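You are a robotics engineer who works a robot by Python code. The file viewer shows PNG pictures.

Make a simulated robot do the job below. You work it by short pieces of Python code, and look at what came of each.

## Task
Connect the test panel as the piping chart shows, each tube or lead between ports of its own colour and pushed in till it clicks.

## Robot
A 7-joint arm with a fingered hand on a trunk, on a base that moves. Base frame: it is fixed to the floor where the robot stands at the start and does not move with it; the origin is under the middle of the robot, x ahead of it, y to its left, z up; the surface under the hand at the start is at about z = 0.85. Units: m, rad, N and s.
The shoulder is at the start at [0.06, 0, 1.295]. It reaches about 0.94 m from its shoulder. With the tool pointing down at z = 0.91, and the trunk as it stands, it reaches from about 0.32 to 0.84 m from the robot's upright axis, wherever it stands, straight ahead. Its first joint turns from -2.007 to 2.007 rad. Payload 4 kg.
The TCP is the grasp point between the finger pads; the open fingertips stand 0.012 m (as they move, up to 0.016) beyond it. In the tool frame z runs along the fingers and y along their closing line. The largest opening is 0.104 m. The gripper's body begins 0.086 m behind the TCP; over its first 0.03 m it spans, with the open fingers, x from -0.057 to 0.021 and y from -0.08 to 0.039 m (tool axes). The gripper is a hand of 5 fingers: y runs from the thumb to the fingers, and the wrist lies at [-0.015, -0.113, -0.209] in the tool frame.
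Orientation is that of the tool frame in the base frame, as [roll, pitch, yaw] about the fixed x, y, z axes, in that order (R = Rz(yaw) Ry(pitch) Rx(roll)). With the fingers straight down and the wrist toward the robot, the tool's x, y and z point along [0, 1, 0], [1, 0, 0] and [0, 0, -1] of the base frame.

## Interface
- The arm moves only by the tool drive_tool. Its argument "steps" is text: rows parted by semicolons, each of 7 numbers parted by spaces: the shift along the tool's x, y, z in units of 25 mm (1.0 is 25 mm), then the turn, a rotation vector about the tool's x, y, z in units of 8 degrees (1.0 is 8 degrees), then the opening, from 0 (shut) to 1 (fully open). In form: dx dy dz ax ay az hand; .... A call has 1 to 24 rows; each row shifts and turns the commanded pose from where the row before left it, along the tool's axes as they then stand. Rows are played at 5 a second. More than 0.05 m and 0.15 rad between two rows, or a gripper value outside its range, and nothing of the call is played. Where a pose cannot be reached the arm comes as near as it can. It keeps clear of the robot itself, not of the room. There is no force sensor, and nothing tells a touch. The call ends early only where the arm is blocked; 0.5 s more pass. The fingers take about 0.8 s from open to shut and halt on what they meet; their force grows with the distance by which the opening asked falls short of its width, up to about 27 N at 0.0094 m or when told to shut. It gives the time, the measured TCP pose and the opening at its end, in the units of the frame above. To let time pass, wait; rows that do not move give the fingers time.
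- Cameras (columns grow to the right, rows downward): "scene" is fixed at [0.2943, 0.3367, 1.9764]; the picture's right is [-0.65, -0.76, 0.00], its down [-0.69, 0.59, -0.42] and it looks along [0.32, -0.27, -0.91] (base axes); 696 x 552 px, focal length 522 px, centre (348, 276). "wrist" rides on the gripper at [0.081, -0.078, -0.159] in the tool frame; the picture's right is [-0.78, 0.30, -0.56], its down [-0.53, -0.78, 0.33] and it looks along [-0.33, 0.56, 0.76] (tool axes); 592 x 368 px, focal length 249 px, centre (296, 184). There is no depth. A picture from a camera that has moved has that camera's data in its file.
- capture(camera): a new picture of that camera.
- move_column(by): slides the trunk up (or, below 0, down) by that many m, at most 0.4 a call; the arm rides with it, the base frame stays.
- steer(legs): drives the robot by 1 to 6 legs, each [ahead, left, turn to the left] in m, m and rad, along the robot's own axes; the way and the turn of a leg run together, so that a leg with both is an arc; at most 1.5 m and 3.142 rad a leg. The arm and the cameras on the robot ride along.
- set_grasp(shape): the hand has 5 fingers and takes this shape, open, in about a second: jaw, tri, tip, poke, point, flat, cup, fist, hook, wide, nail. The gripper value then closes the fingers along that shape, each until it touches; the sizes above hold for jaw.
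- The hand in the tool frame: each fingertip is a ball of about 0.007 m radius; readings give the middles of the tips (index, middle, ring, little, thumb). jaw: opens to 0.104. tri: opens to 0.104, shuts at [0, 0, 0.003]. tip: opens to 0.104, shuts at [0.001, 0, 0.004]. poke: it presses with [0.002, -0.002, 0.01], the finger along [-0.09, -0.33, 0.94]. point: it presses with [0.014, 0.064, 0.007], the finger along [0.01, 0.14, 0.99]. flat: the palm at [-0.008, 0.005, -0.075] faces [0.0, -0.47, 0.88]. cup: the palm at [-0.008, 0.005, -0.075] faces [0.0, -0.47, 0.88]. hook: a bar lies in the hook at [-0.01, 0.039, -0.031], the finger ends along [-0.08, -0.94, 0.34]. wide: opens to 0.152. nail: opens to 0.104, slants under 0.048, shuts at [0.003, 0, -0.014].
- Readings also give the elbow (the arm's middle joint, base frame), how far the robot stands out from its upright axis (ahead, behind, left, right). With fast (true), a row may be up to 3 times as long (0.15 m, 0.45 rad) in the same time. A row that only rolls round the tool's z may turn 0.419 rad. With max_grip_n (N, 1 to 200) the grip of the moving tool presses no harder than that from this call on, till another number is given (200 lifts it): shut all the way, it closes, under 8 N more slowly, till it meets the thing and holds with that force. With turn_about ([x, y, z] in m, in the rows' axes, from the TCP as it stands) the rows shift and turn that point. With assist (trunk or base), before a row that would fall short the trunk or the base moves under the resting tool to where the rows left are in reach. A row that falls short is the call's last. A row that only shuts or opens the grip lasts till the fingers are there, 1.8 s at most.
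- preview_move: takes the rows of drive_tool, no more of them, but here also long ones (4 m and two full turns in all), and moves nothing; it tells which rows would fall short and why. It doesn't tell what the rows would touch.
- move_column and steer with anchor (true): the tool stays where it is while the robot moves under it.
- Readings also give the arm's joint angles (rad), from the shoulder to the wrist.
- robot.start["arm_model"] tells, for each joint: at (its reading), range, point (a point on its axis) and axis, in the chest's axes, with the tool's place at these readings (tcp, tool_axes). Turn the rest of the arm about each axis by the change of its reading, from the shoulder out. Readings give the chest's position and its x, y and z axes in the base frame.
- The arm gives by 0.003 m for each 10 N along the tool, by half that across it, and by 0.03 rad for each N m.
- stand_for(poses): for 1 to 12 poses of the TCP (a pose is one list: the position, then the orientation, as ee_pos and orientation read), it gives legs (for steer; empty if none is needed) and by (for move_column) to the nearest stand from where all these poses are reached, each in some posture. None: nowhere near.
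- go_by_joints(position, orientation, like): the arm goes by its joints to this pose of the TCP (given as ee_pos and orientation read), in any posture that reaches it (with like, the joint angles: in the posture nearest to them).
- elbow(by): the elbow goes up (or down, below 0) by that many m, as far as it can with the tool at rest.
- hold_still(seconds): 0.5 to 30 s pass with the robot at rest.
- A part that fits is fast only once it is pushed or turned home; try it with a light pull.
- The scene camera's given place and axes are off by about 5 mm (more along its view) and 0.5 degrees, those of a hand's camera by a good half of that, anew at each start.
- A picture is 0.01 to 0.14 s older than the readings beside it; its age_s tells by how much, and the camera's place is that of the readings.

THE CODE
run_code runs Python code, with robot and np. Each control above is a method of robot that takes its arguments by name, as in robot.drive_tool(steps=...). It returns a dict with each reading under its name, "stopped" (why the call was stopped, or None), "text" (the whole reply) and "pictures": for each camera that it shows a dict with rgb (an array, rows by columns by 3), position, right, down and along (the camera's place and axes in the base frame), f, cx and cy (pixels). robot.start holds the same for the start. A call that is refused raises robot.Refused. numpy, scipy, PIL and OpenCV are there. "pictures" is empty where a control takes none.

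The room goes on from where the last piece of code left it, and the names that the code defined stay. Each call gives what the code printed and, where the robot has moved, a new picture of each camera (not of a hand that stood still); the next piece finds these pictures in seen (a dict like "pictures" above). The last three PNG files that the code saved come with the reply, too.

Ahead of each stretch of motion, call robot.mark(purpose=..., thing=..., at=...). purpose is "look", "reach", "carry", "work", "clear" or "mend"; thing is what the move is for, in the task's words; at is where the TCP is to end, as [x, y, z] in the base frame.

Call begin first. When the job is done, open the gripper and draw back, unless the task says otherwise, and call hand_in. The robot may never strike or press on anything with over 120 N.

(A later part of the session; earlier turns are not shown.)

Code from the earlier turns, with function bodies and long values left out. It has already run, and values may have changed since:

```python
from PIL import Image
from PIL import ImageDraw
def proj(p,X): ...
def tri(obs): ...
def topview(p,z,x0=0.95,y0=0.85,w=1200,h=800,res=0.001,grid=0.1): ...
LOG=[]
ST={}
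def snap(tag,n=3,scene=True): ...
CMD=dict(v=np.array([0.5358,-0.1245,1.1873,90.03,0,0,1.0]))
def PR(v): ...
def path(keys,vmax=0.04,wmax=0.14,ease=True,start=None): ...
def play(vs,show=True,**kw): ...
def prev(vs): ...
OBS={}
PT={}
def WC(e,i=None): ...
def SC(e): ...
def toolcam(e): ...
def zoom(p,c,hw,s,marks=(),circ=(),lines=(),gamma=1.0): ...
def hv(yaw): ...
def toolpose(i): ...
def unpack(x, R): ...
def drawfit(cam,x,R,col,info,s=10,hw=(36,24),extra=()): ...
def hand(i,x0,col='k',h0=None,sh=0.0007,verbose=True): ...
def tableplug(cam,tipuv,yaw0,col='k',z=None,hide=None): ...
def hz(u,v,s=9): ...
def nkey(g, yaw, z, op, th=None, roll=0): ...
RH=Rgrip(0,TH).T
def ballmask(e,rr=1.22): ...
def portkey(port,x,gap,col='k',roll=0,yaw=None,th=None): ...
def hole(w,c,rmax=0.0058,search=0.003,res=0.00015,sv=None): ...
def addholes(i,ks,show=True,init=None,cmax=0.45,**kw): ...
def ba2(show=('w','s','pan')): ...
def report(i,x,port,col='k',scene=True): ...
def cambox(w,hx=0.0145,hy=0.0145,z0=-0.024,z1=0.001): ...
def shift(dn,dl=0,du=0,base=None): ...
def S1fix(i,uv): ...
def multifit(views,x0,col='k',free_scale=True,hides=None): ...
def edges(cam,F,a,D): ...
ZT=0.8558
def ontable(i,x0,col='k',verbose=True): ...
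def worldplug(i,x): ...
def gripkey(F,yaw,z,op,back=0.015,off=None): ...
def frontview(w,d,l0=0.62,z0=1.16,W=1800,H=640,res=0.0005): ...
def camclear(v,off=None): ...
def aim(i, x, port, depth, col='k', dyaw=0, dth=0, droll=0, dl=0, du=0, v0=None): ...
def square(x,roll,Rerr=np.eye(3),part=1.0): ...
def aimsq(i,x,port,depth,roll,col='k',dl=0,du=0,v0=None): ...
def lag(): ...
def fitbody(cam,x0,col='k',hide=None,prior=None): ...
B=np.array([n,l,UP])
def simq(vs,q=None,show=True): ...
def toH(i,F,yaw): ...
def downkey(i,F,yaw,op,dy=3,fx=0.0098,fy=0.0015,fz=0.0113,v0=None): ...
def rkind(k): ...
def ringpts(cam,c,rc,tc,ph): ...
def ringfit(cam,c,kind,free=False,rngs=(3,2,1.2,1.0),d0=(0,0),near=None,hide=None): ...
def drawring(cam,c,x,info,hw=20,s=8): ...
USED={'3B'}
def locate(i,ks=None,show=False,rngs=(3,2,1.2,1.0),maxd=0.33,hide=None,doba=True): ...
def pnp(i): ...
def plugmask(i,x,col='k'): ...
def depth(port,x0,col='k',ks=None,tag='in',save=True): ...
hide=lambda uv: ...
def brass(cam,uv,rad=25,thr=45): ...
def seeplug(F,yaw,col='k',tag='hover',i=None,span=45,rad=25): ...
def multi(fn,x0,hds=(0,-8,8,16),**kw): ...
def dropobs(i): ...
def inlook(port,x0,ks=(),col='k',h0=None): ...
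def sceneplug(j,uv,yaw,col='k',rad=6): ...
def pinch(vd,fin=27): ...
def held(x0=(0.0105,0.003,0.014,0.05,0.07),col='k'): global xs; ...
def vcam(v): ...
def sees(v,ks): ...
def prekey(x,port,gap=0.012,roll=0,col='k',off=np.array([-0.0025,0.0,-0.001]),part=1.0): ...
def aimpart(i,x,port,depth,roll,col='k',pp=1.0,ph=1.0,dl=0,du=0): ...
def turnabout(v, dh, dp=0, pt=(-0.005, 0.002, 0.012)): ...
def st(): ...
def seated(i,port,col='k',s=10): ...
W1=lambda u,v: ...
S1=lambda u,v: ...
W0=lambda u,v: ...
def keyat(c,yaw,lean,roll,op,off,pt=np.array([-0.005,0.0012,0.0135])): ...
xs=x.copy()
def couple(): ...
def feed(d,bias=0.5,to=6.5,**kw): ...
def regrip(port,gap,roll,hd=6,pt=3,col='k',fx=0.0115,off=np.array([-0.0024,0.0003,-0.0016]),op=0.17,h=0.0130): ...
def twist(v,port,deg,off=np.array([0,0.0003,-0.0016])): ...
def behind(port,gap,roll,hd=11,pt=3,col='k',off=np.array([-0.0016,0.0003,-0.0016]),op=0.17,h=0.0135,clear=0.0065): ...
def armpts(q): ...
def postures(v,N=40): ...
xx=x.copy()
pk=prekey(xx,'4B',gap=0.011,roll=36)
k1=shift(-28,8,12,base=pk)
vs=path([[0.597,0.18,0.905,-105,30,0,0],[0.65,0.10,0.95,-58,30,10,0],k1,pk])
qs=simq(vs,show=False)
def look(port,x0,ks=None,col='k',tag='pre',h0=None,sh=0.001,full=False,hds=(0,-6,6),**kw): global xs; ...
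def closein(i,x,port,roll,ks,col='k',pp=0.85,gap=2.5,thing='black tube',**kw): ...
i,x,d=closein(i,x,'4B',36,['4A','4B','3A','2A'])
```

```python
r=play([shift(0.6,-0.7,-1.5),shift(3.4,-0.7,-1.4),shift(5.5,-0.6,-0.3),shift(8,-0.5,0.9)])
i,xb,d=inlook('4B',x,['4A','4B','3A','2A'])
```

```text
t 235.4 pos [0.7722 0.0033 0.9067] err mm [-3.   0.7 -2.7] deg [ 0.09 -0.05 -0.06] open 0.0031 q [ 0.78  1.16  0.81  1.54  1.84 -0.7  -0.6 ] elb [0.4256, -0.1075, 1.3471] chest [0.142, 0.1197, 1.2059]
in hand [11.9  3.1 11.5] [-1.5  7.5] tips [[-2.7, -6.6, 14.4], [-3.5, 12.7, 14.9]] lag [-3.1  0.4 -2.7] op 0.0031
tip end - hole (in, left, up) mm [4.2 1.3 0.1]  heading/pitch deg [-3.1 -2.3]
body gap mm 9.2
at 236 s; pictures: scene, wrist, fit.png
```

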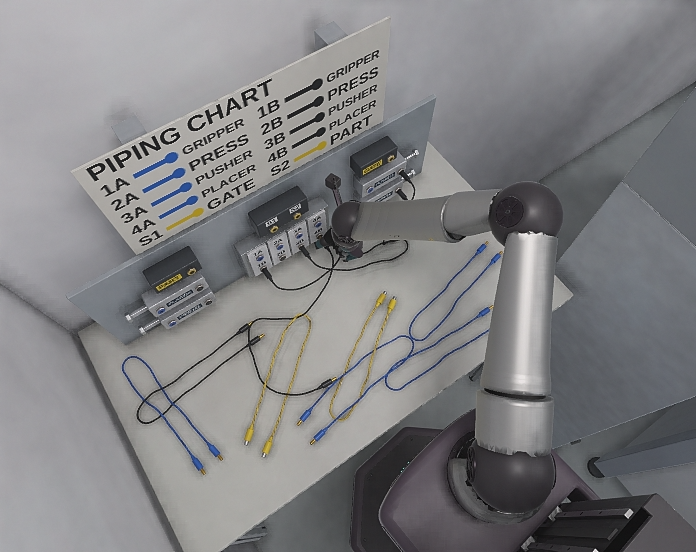

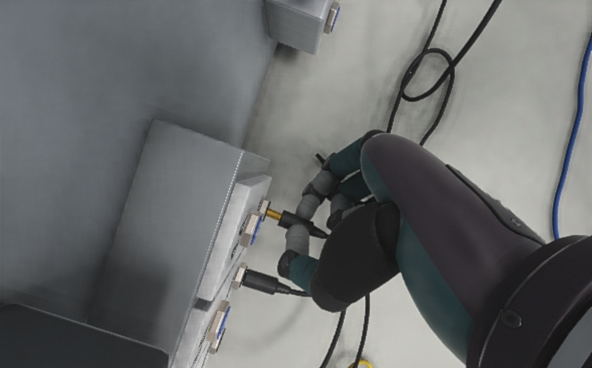

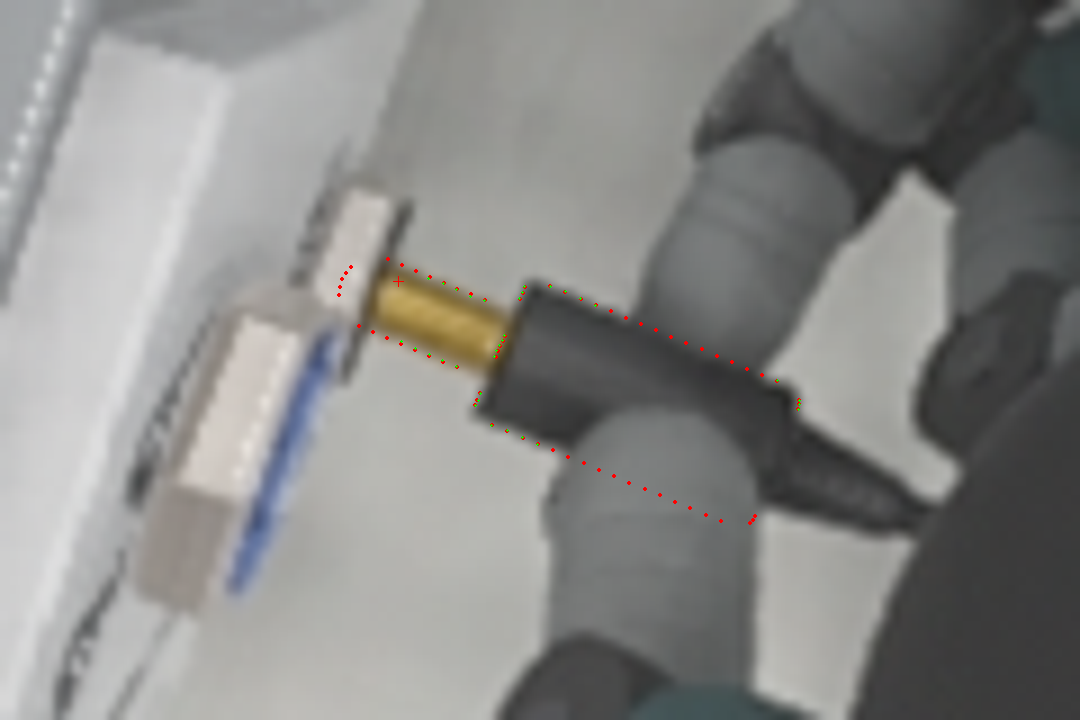

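```python
cp=couple(); print(cp); q=np.array([-0.8,-1.0])
r=play([shift(2,*q),shift(6,*(q+cp*2)),shift(10,*(q+cp*3.5)),shift(14,*(q+cp*4.5)),shift(17,*(q+cp*5))],show=False); st()
x1=xb.copy(); x1[0]-=0.0025; x1[3]+=0.06
i,xb,d=inlook('4B',x1,['4A','4B','3A','2A'])
```

```text
[ 0.177  -0.2517]
lag [-8.8  0.9 -0.8] pos [778.7  87.  906.3] tips [[-2.7, -6.6, 14.4], [-5.8, 12.9, 14.6]] op 0.0033
in hand [10.   3.2 11.5] [1.4 7.7] tips [[-2.7, -6.6, 14.4], [-5.8, 12.9, 14.6]] lag [-8.8  0.9 -0.8] op 0.0033
tip end - hole (in, left, up) mm [12.8  0.2 -0.2]  heading/pitch deg [-0.6 -0.3]
body gap mm 0.7
at 237 s; pictures: scene, wrist, fit.png
```

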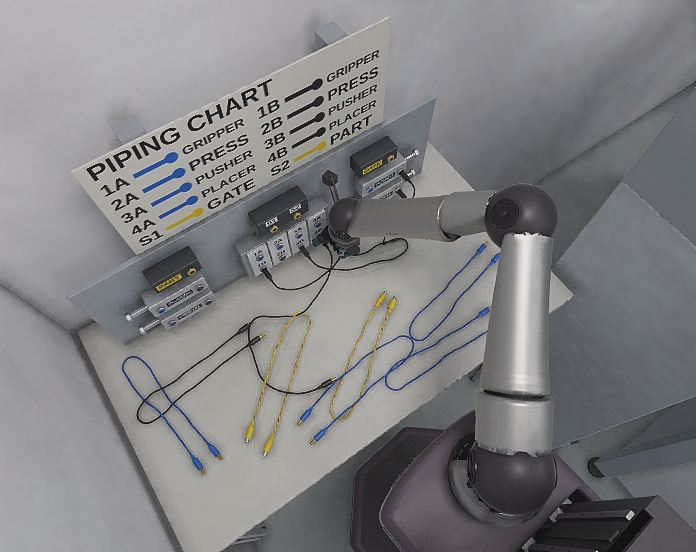

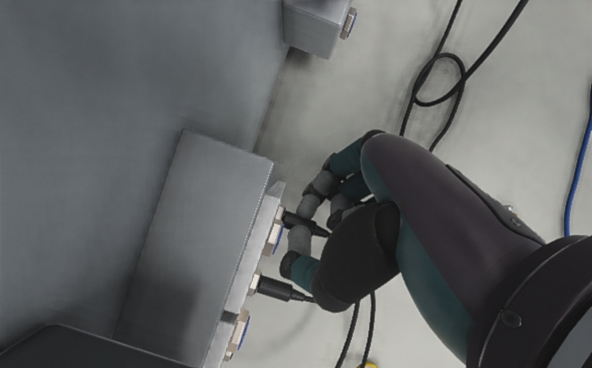

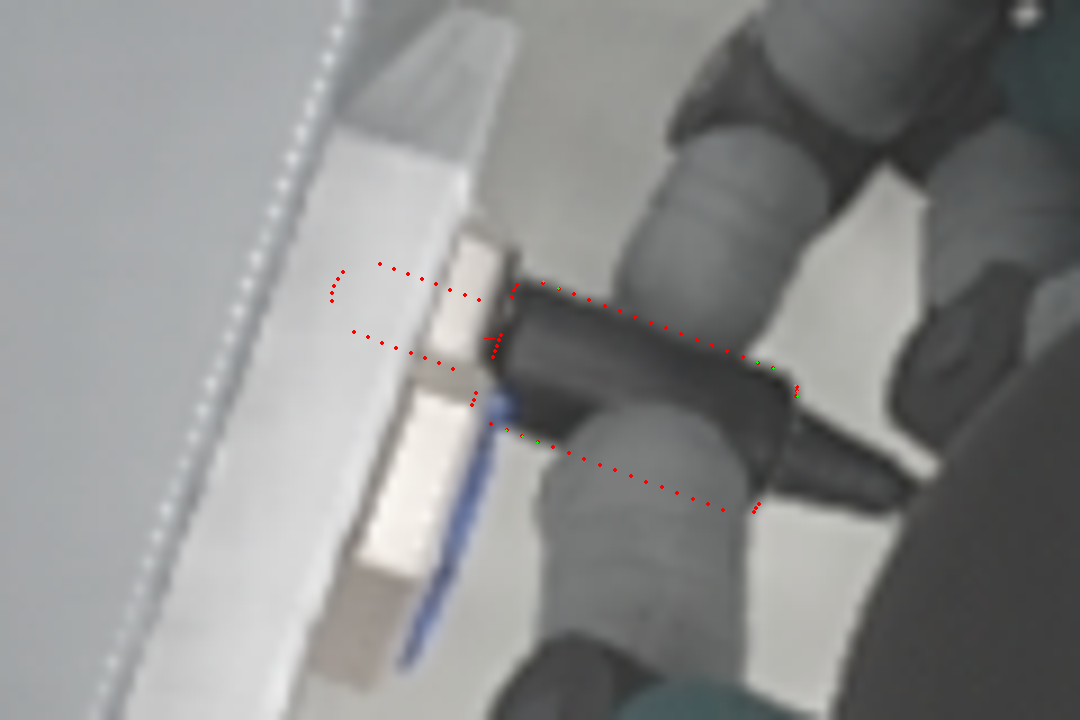

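```python
def tug(port,xb,col='k',back=10.0,ks=()):
    cp=couple(); play([shift(1.5,*(cp*1)),shift(-4,*(-cp*2.5)),shift(-back,*(-cp*5.5))],show=False); st()
    x1=xb.copy(); x1[0]+=0.002; return inlook(port,x1,ks,col)
i,xb,d=tug('4B',xb); USED.add('4B')
topview(SC(LOG[i]),0.856,x0=0.9,y0=0.6,w=1400,h=1000,res=0.0005,grid=0.05).save('top.png')
```

```text
lag [ 0.8  1.3 -1.7] pos [778.2  86.4 906.8] tips [[-2.7, -6.6, 14.4], [-2.8, 13.3, 15.4]] op 0.0032
in hand [11.7  3.5 11.5] [5.6 7.7] tips [[-2.7, -6.6, 14.4], [-2.8, 13.3, 15.4]] lag [ 0.8  1.3 -1.7] op 0.0032
tip end - hole (in, left, up) mm [13.   2.3  1.9]  heading/pitch deg [2.8 2.2]
body gap mm 0.5
at 238 s; pictures: scene, wrist, fit.png, top.png
```

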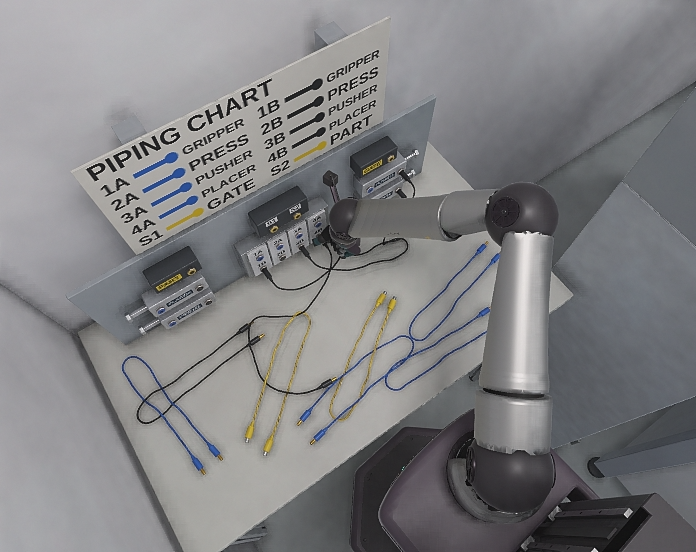

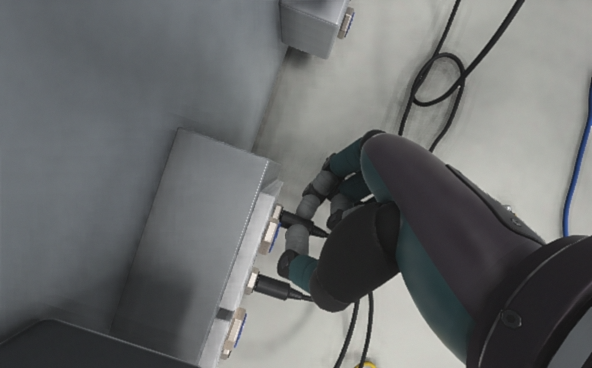

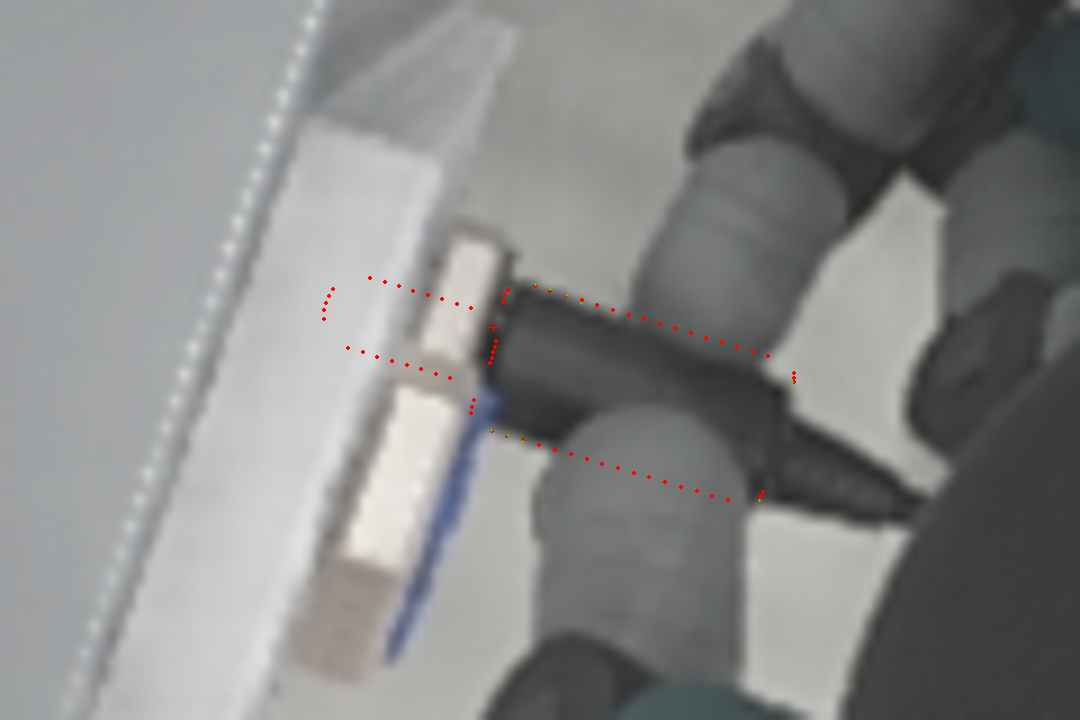

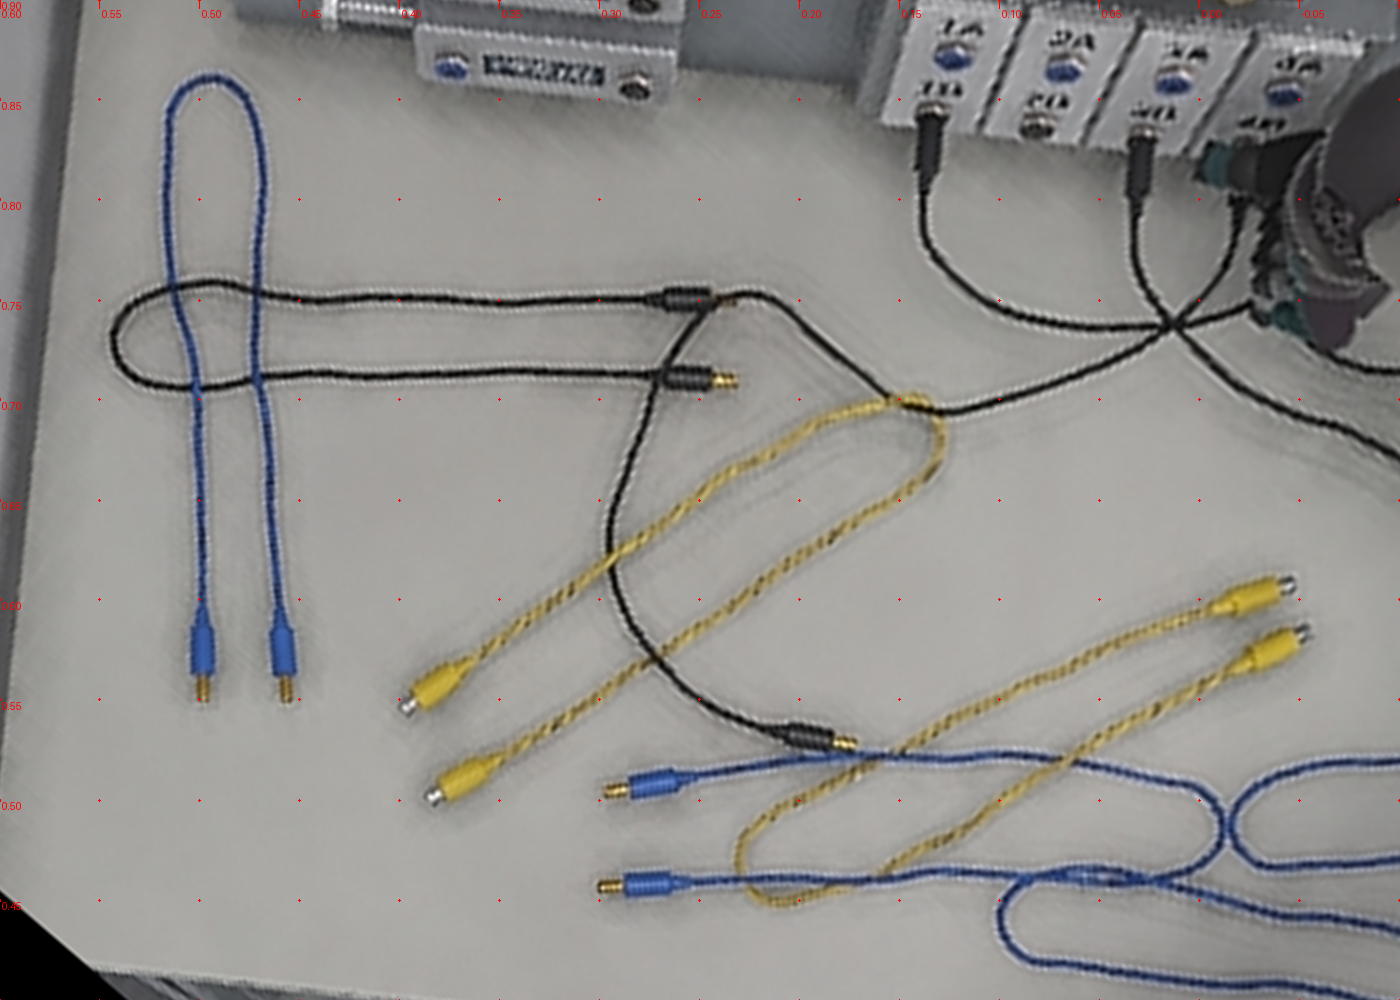

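```python
def letgo(port,thing,op=0.2,up=22,back=14):
    vo=shift(1.8); vo[6]=op; u=B@(PR(vo)[1]@RH[:,2]); k1=shift(-back,u[1]*up,u[2]*up,base=vo)
    robot.mark(purpose='clear',thing=thing+' in port '+port,at=[float(a) for a in k1[:3]]); play([vo],show=False,max_grip_n=200); USED.add(port); return k1
hov=np.array([0.712,0.25,0.925,-55,30,0,0.22])
k1=letgo('4B','black tube')
k2=np.array([0.72,0.03,0.975,-12,28,20,0.22]); k3=np.array([0.70,0.16,0.975,-35,30,4,0.22])
robot.mark(purpose='reach',thing='black tube for 2B-PRESS, first plug',at=[float(a) for a in hov[:3]])
vs=path([k1,k2,k3,hov]); prev(vs); r=play(vs)
e=snap('overK1'); i=len(LOG)-1
Image.fromarray(e['w']['rgb']).resize((1776,1104),Image.BICUBIC).save('w.png')
```

```text
11 rows: every row is in reach
fingertips at the last pose, as now bent (base frame): [[0.692, 0.244, 0.937], [0.696, 0.277, 0.96], [0.687, 0.295, 0.96], [0.68, 0.306, 0.959], [0.721, 0.265, 0.937]]
t 243.1 pos [0.7102 0.2493 0.9234] err mm [-1.8 -0.7 -1.6] deg [0.15 0.14 0.21] open 0.0226 q [-0.2   1.35  0.66  0.98  2.1  -1.78  0.45] elb [0.5334, 0.1847, 1.2804] chest [0.142, 0.1214, 1.2045]
at 243 s; pictures: scene, wrist, w.png
```

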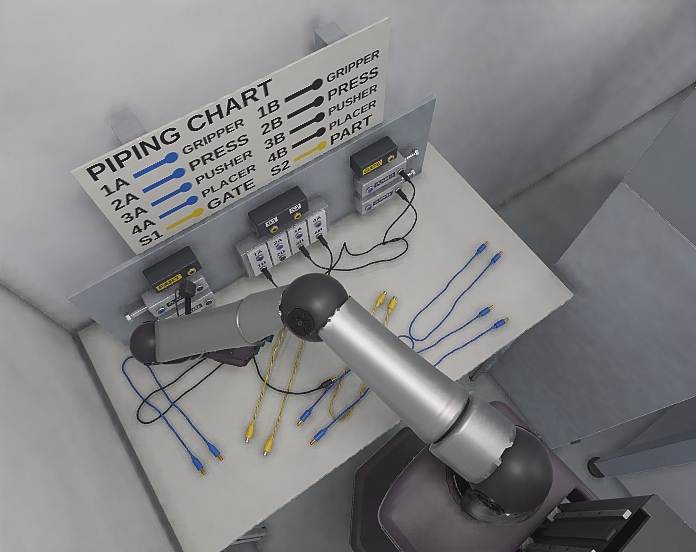

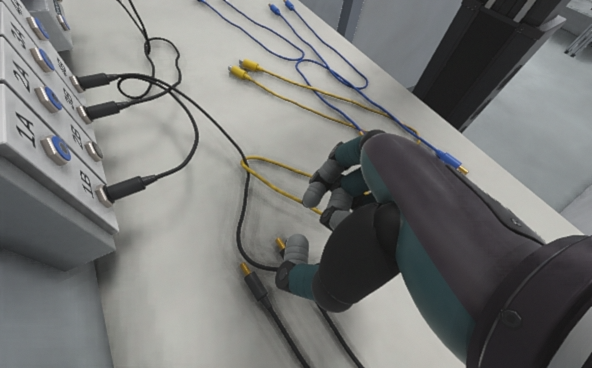

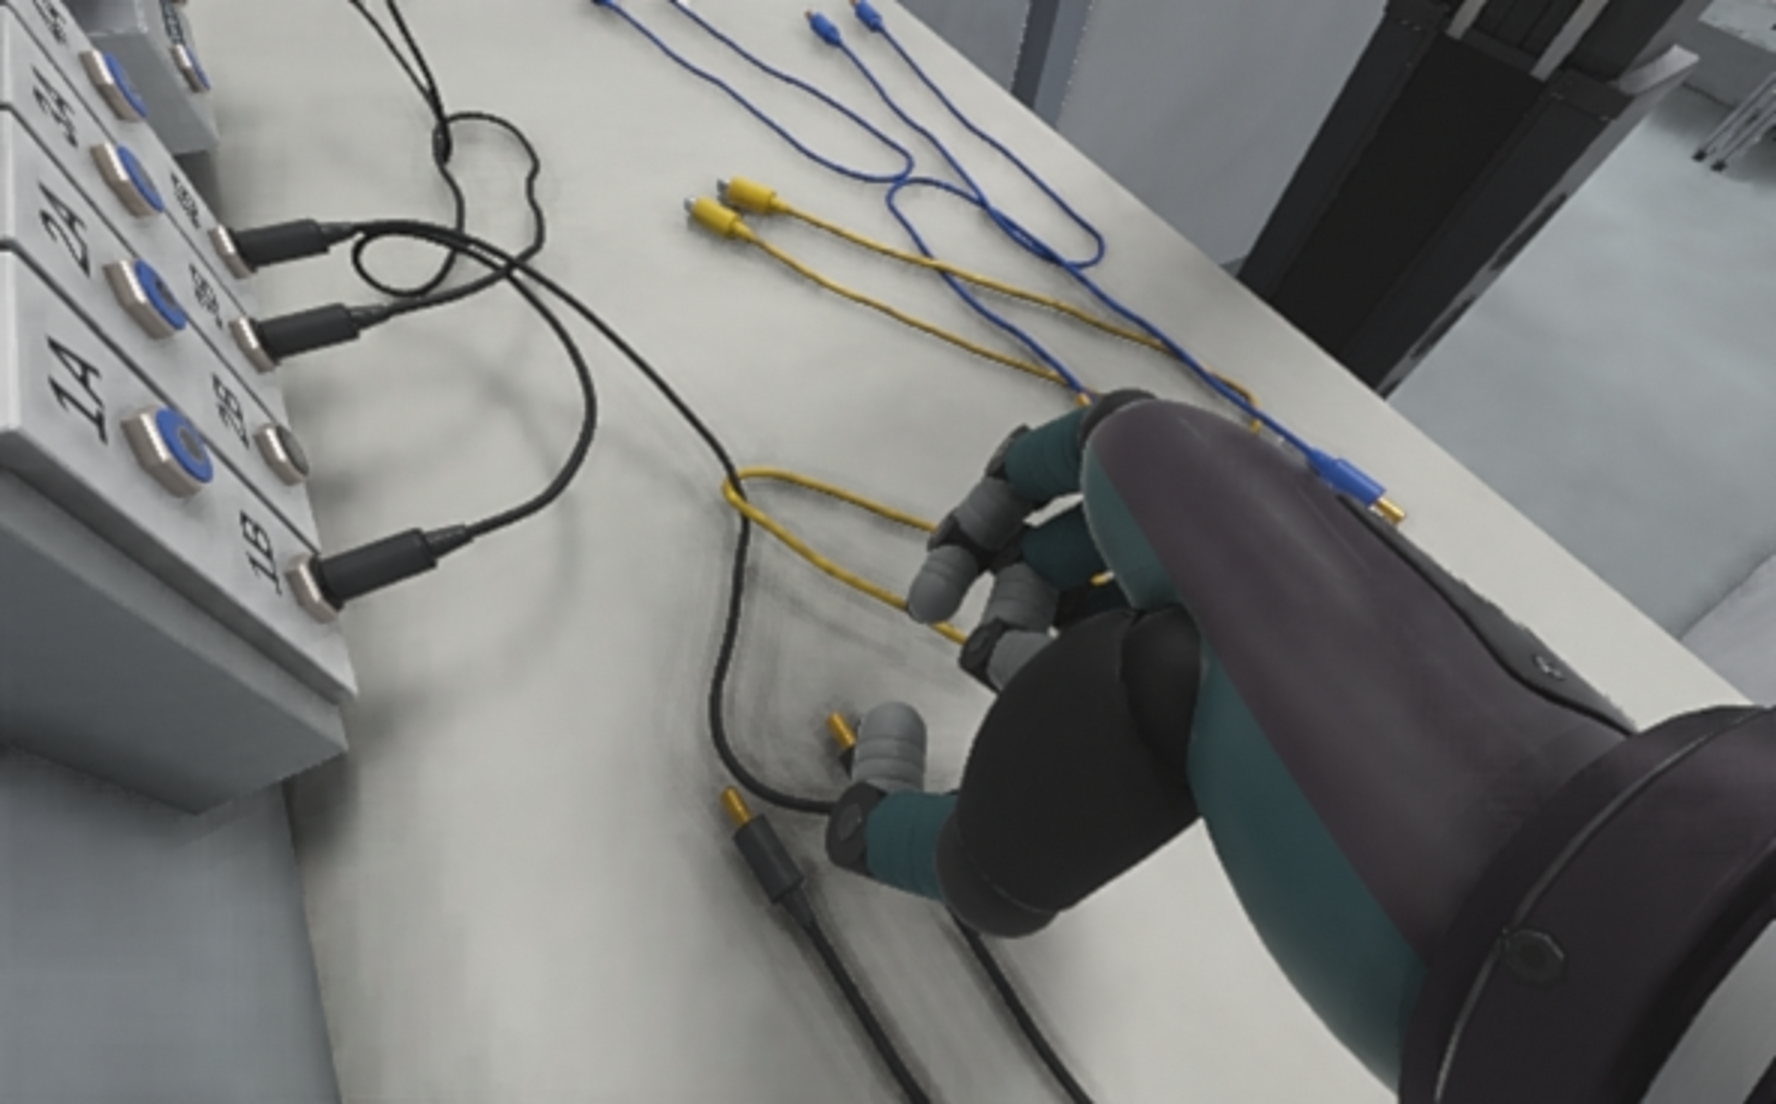

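```python
locate(i,['1A','2A','3A','2B'],doba=False); pnp(i)
w=WC(e,i); s=SC(LOG[i-1])
tv=np.array([(905,405),(860,370),(810,330),(775,300),(745,293),(715,302),(690,330),(668,365),(655,400),(635,455),(615,510)],float)
TV=np.c_[0.9-tv[:,1]*0.0005,0.6-tv[:,0]*0.0005,np.full(len(tv),0.856)]; tt=np.linspace(0,len(tv)-1,300); SU=proj(s,np.array([np.interp(tt,range(len(tv)),TV[:,k]) for k in range(3)]).T)
for uv in [(740,560),(728,630),(716,700),(725,755),(760,790),(800,804),(830,808)]:
    R_=[tri([(w,np.array(uv)/3),(s,q)]) for q in SU]; er=np.array([np.abs(r_[1]).max()+(9 if not 0.845<r_[0][2]<0.93 else 0) for r_ in R_]); k=np.argmin(er); print(uv,R_[k][0].round(4),er[k].round(2))
ia,xa,Fa,ya=seeplug(PT['tK1a']-0.00675*hv(-91),-91,i=i)
im=topview(w,0.856,x0=0.82,y0=0.36,w=1000,h=800,res=0.00025,grid=0.05); im.save('top.png')
```

```text
resid {'1A': [-0.1, 0.2], '2A': [-0.2, -0.0], '3A': [0.3, -0.2], '2B': [0.2, -0.0]} nz [ 0.2 -0.2 -0.5 -0.2 -0.4 -0.6]
(740, 560) [0.7085 0.1726 0.8733] 0.0
(728, 630) [0.7255 0.193  0.872 ] 0.0
(716, 700) [0.7411 0.2123 0.873 ] 0.0
(725, 755) [0.7474 0.2276 0.8698] 0.0
(760, 790) [0.7444 0.2423 0.8682] 0.0
(800, 804) [0.7364 0.2516 0.8636] 0.1
(830, 808) [0.7294 0.2575 0.8618] 0.0
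on table [ 28.6  30.9 -67.4] [-35.9   0.2] {'end': (5, 0.02), 'body': (29, 0.26), 'front': (6, 0.34), 'tip': (13, -0.11), 'rim': (5, 0.0), 'rear': (5, 0.7)} tips [[-5.3, -19.1, 13.1], [-6.1, 19.5, 14.0]]
plug front [0.7516 0.2461 0.8558] heading -90.8 moved mm [ 1.8  0.8 -0.9]
at 243 s; pictures: fit.png, top.png
```

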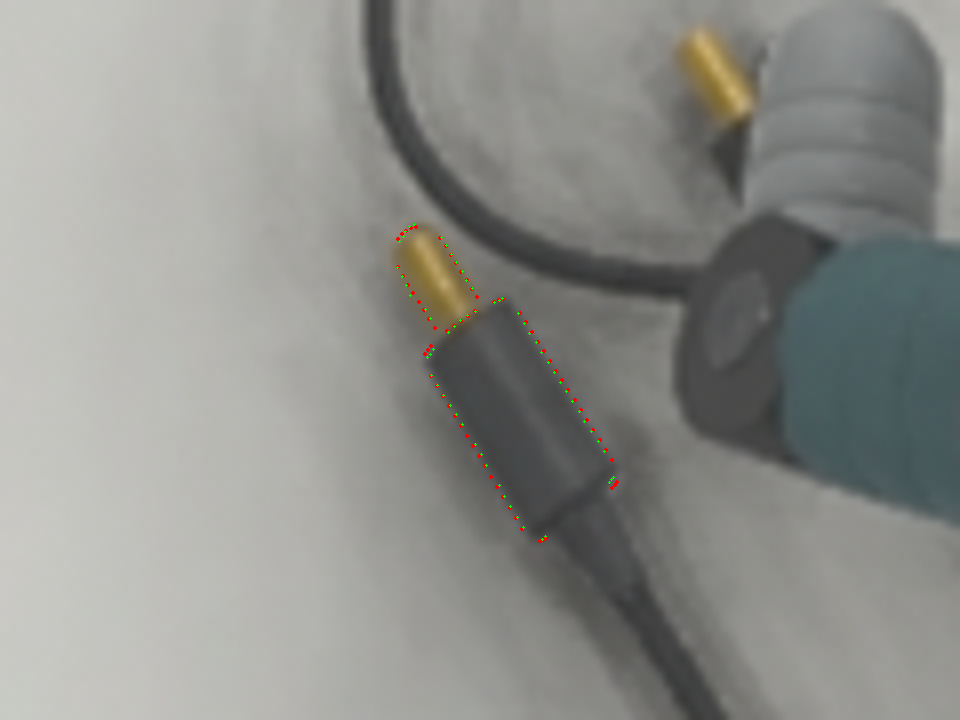

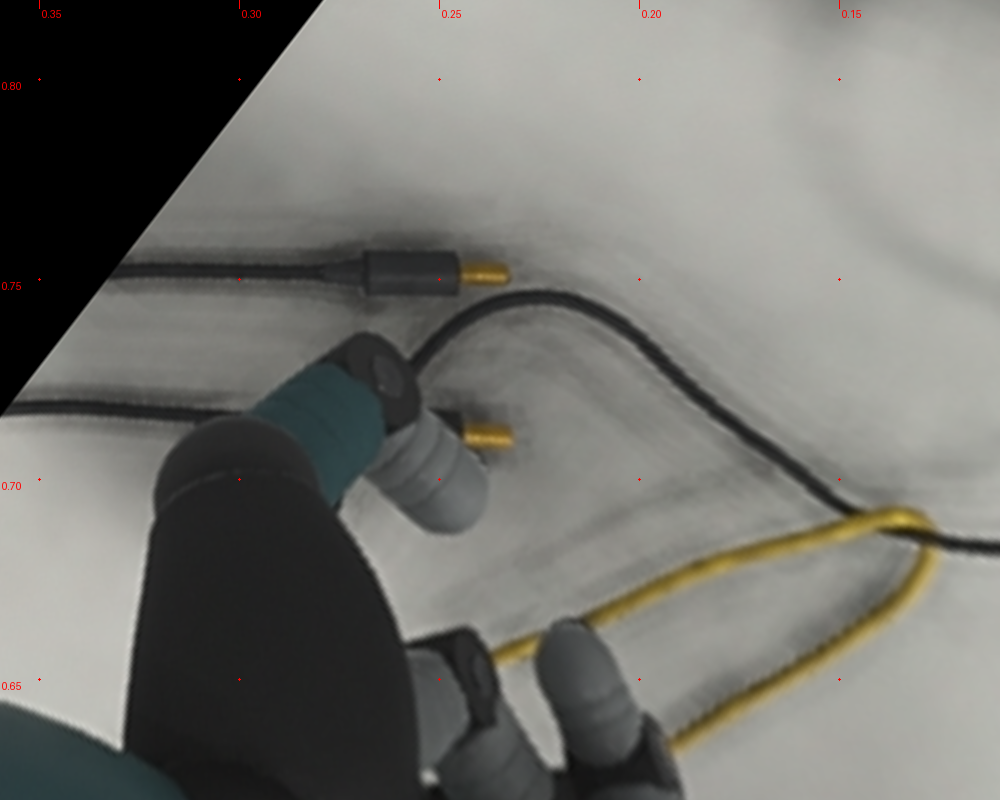

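```python
off=toolpose(i)[0]-CMD['v'][:3]; print(off)
c=np.array([0.7517,0.2605,0.8575])
for yw,ln,ro in [(-65,30,0),(-55,30,0),(-62,34,0),(-62,34,5),(-60,33,5),(-66,34,7),(-58,33,3)]:
    v=keyat(c,yw,ln,ro,0.21,off); p,R=PR(v); wr=B@(p+off+R@np.array([-0.015,-0.113,-0.209])); print(yw,ln,ro,v[:3].round(4),camclear(v,off),camclear(shift(0,12,20,base=v),off),wr.round(3))
```

```text
[-0.002   0.0016 -0.0018]
-65 30 0 [0.7547 0.2539 0.8458] -1.7 -9.2 [0.757 0.494 1.017]
-55 30 0 [0.7556 0.2541 0.8458] 5.1 -2.1 [0.729 0.498 1.017]
-62 34 0 [0.7554 0.2531 0.8461] 4.7 -2.7 [0.742 0.505 1.009]
-62 34 5 [0.7564 0.2537 0.8461] 11.7 10.2 [0.731 0.497 1.018]
-60 33 5 [0.7565 0.254  0.846 ] 11.9 10.5 [0.727 0.495 1.021]
-66 34 7 [0.7565 0.2537 0.8461] 12.3 11.9 [0.737 0.493 1.022]
-58 33 3 [0.7563 0.2538 0.846 ] 11.5 7.5 [0.726 0.499 1.017]
at 243 s; pictures: none, as the robot has not moved
```

```python
vd=keyat(c,-62,33,5,0.21,off); vb=vd.copy(); vb[1]+=0.012; vb[2]+=0.001; vh=vb.copy(); vh[2]+=0.022; vh[0]-=0.002
robot.mark(purpose='reach',thing='black tube for 2B-PRESS, first plug',at=[float(a) for a in vd[:3]])
vs=path([vh,vb],vmax=0.022)+[(vb+vd)/2,vd]; prev(vs); print([camclear(v,off) for v in vs]); r=play(vs)
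i,x,F2,y2=seeplug(Fa,ya); print((np.array(r['fingertips'])[[0,4]]@ST['R'].T+ST['p']).round(4))
```

```text
8 rows: every row is in reach
fingertips at the last pose, as now bent (base frame): [[0.734, 0.25, 0.856], [0.74, 0.283, 0.88], [0.734, 0.301, 0.877], [0.728, 0.314, 0.877], [0.767, 0.268, 0.86]]
[np.float64(41.2), np.float64(28.7), np.float64(18.0), np.float64(12.6), np.float64(10.0), np.float64(10.8), np.float64(10.5), np.float64(10.2)]
t 245.3 pos [0.7544 0.256  0.848 ] err mm [-1.9  2.1  2. ] deg [ 0.17  0.79 -0.2 ] open 0.0226 q [-0.31  1.63  0.62  0.52  2.08 -1.79  0.42] elb [0.5336, 0.2262, 1.1828] chest [0.1415, 0.1218, 1.2046]
on table [17.1 -2.3  6.5] [-17.   -1.2] {'end': (1, 0.49), 'body': (18, 0.08), 'front': (2, -0.02), 'tip': (9, 0.47), 'rim': (5, -0.07), 'rear': (3, -0.02)} tips [[-4.4, -19.1, 13.4], [-6.1, 19.5, 14.0]]
plug front [0.758  0.2399 0.8558] heading -79.3 moved mm [ 6.4 -6.2  0. ]
[[0.7343 0.2511 0.8597]
 [0.7675 0.2705 0.8632]]
at 246 s; pictures: scene, wrist, fit.png
```

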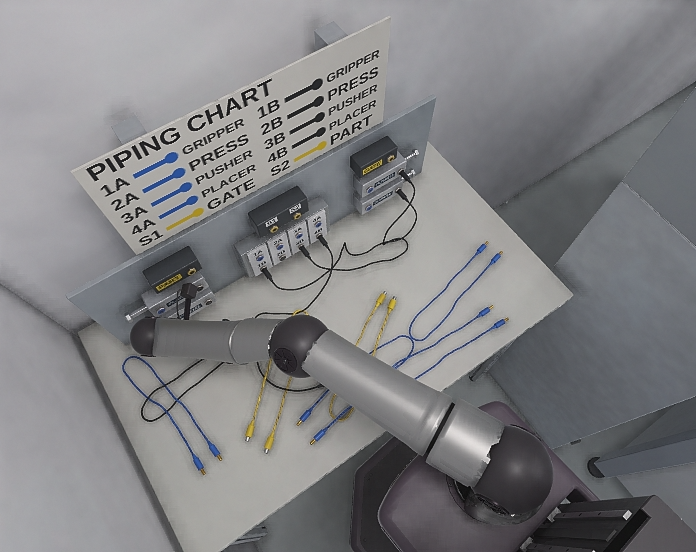

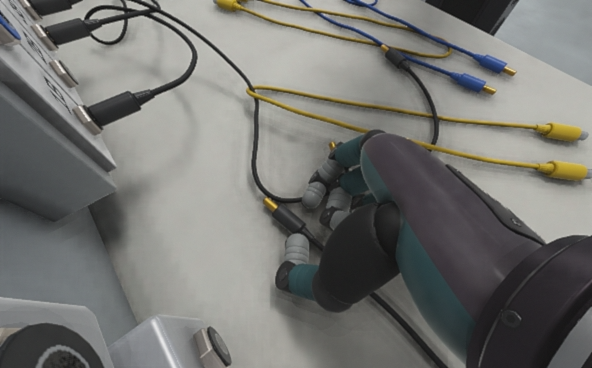

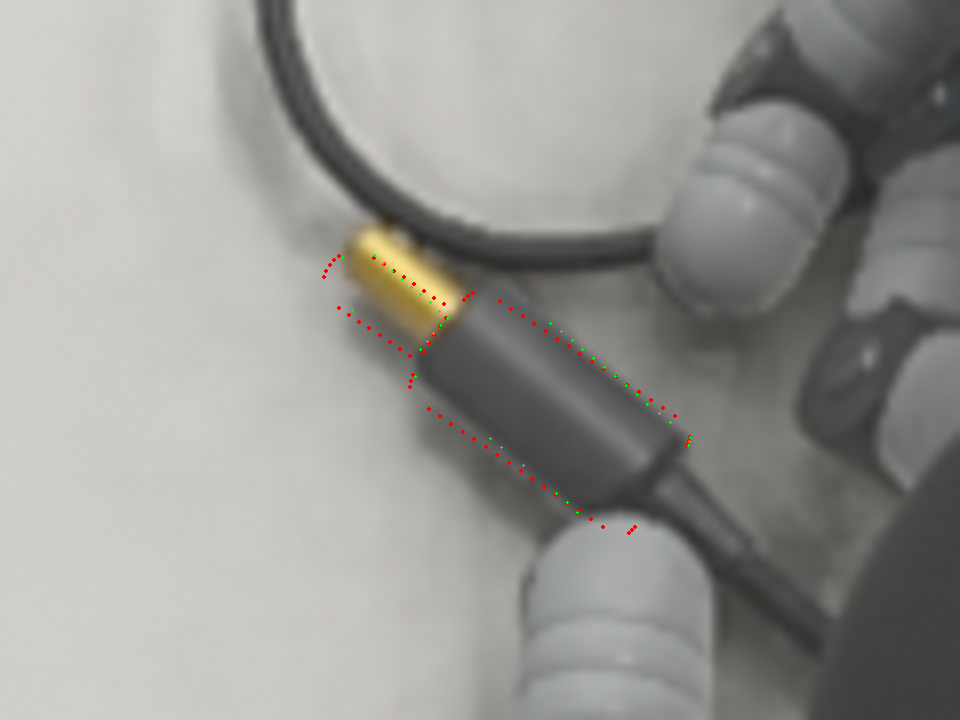

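```python
x,info=multi(lambda u:ontable(i,u),toH(i,[0.7535,0.2405,ZT],-87),hds=(0,-3,3)); F2,y2=worldplug(i,x); print(F2,y2)
drawfit(toolcam(LOG[i]),x,RH,'k',info,s=8,hw=(60,45)).save('fit.png')
w=WC(LOG[i],i); im=topview(w,0.853,x0=0.79,y0=0.31,w=1000,h=900,res=0.00012,grid=0.02); d=ImageDraw.Draw(im); p,R=toolpose(i)
for t in LOG[i]['tips']:
    X=p+R@t; u,v_=(0.31-X[1])/0.00012,(0.79-X[0])/0.00012; d.ellipse([u-58,v_-58,u+58,v_+58],outline='lime'); print(X.round(4))
im.save('top.png')
```

```text
fit [14.7 -7.   6.9] [-38.7   0.6] {'end': (2, 0.15), 'body': (9, -0.29), 'front': (3, -0.05), 'tip': (10, 0.24), 'rim': (1, 0.19)}
[0.7528 0.2398 0.8558] -101.04323331272617
[0.7327 0.2511 0.8606]
[0.7381 0.286  0.8841]
[0.7326 0.3039 0.8829]
[0.7277 0.3158 0.8819]
[0.7659 0.2706 0.8639]
at 246 s; pictures: fit.png, top.png
```

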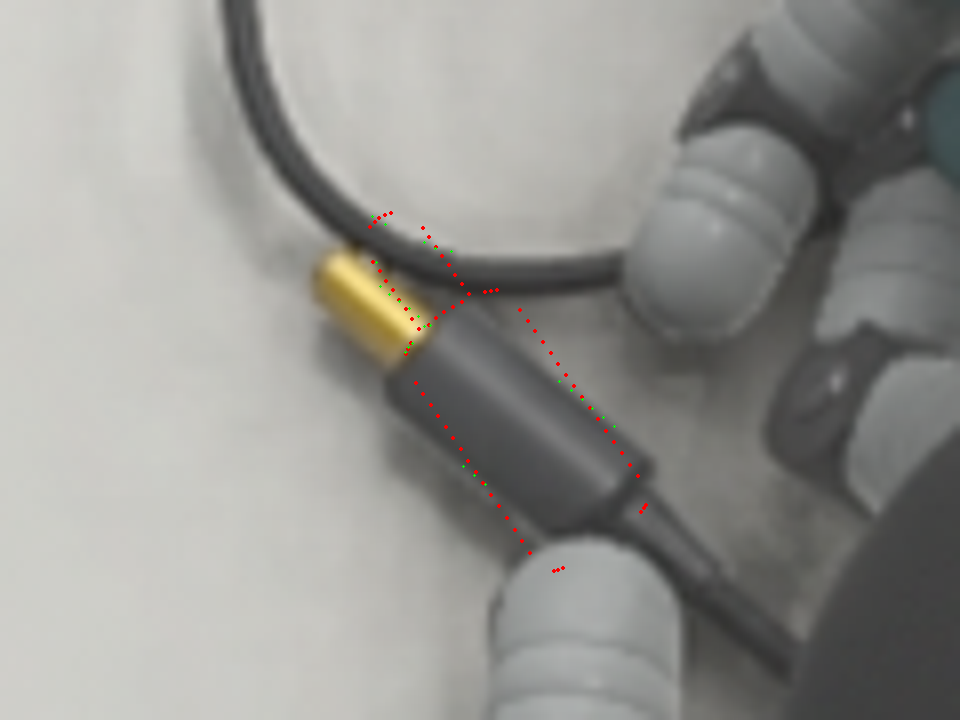

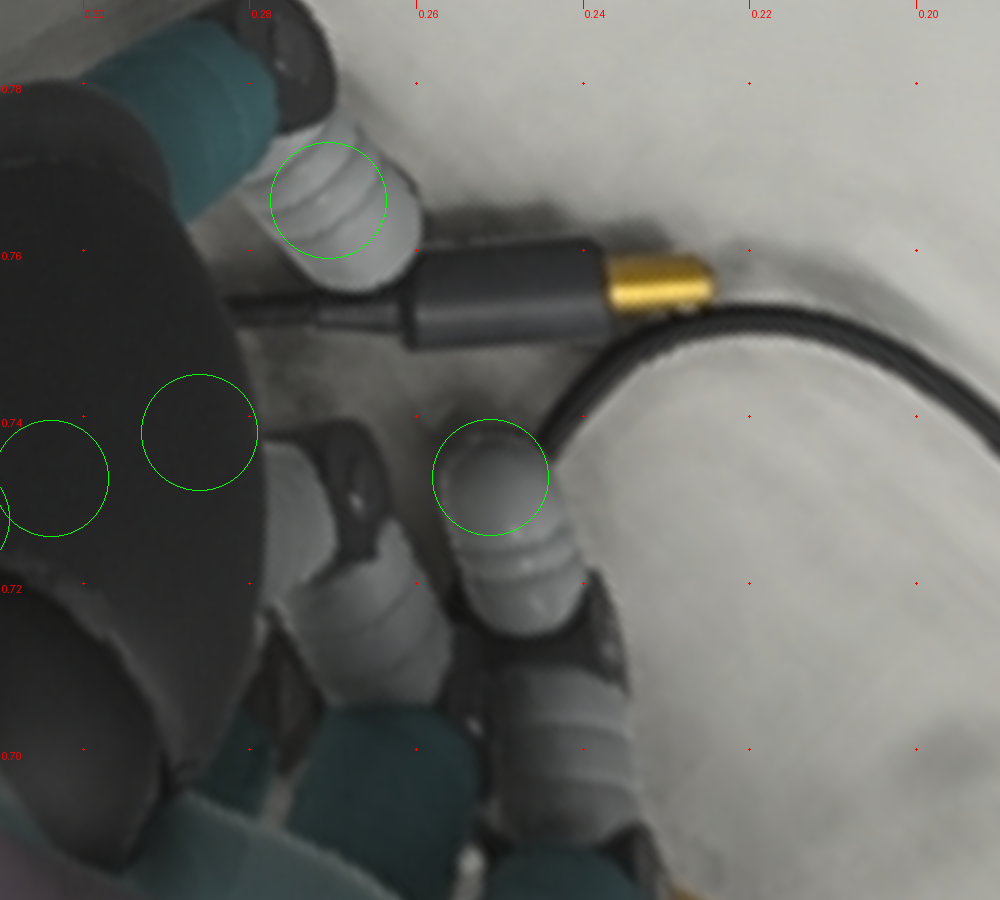

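```python
p,R=toolpose(i); mid=p+R@LOG[i]['tips'][[0,4]].mean(0); dxy=np.array([0.7550,0.2548])-mid[:2]; print(dxy)
v=CMD['v'].copy(); k=v.copy(); k[:2]+=dxy*0.6; k[0]+=0.0015; k[2]+=0.007; k2=v.copy(); k2[:2]+=dxy; k2[2]+=0.006; k3=k2.copy(); k3[2]=v[2]
print(camclear(k3,p-v[:3]))
k0=v.copy(); k0[2]+=0.006
r=play([k0,k,k2,k3]); k4=k3.copy(); k4[6]=0
r=play([k4,k4],max_grip_n=5)
e=snap('shutK1a'); i=len(LOG)-1
x,info=multi(lambda u:hand(i,u,h0=0.011,sh=0.003),[0.011,0.001,0.011,-0.1,-0.03],hds=(0,-8,8,-16)); print((e['tips'][[0,4]]@RH*1e3).round(1))
drawfit(toolcam(e),x,RH,'k',info,s=8,hw=(60,45)).save('fit.png')
```

```text
[ 0.0057 -0.0061]
4.0
t 246.8 pos [0.7592 0.2476 0.8483] err mm [-2.8 -0.2  2.3] deg [ 0.01  0.72 -0.03] open 0.0221 q [-0.3   1.63  0.62  0.51  2.07 -1.78  0.4 ] elb [0.5349, 0.2224, 1.186] chest [0.1414, 0.1211, 1.2045]
t 248.6 pos [0.7592 0.2479 0.8481] err mm [-2.8  0.1  2.1] deg [0.05 0.63 0.03] open 0.0036 q [-0.3   1.63  0.62  0.51  2.06 -1.78  0.4 ] elb [0.5349, 0.2224, 1.186] chest [0.1413, 0.1212, 1.2044]
fit [ 37.  -53.8 -80.5] [-15.3 -10.8] {'end': (2, -0.14), 'body': (5, -0.37), 'tip': (16, 0.11)}
[[-1.9 -7.3 11.8]
 [-4.5 14.6 13.7]]
at 250 s; pictures: scene, wrist, fit.png
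```

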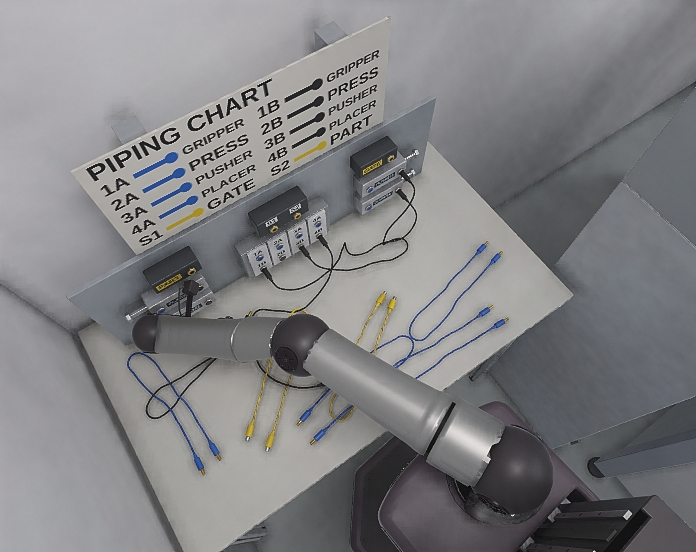

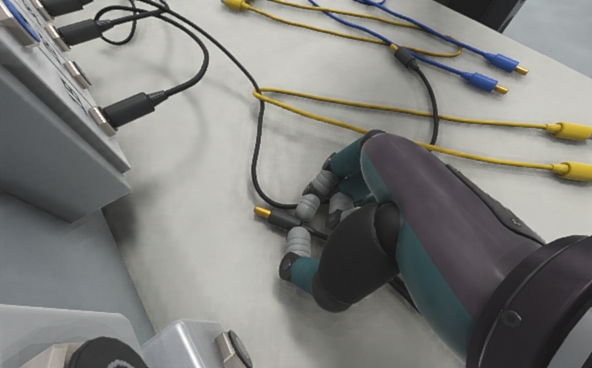

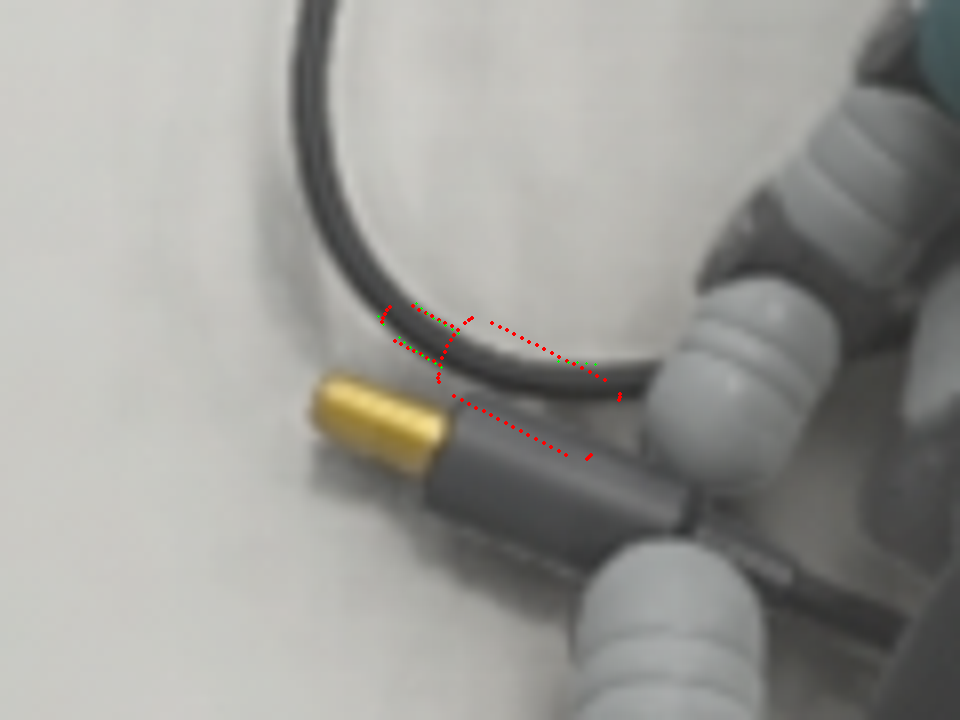

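```python
v=CMD['v'].copy(); vd=np.array([0.757,0.298,0.8465,-42,30,0,0]); k0=v.copy(); k0[2]+=0.010; k1=v.copy(); k1[2]+=0.017; k1[1]+=0.012; k1[0]-=0.004; k1[3]+=6; k2=vd.copy(); k2[2]+=0.012
vs=[k0]+path([k1,k2],start=k0,vmax=0.02)+[shift(0,0,5,base=vd),vd]; print([camclear(u) for u in vs]); prev(vs)
robot.mark(purpose='mend',thing='black tube for 2B-PRESS: proper grip',at=[float(a) for a in vd[:3]])
r=play(vs)
e=snap('K1adown'); i=len(LOG)-1; zoom(WC(e,i),(290,220),(60,45),8,gamma=0.7).save('fit.png')
```

```text
[np.float64(3.2), np.float64(11.0), np.float64(20.5), np.float64(22.2), np.float64(24.0), np.float64(24.0), np.float64(24.3)]
7 rows: every row is in reach
fingertips at the last pose, as now bent (base frame): [[0.748, 0.295, 0.857], [0.73, 0.324, 0.89], [0.719, 0.337, 0.887], [0.71, 0.347, 0.886], [0.761, 0.311, 0.859]]
t 251.5 pos [0.7549 0.2972 0.8482] err mm [-2.1 -0.8  1.7] deg [-0.07  0.11 -0.07] open 0.003 q [-0.37  1.59  0.61  0.63  1.96 -1.72  0.2 ] elb [0.5262, 0.2479, 1.1972] chest [0.1419, 0.1214, 1.2045]
at 252 s; pictures: scene, wrist, fit.png
```

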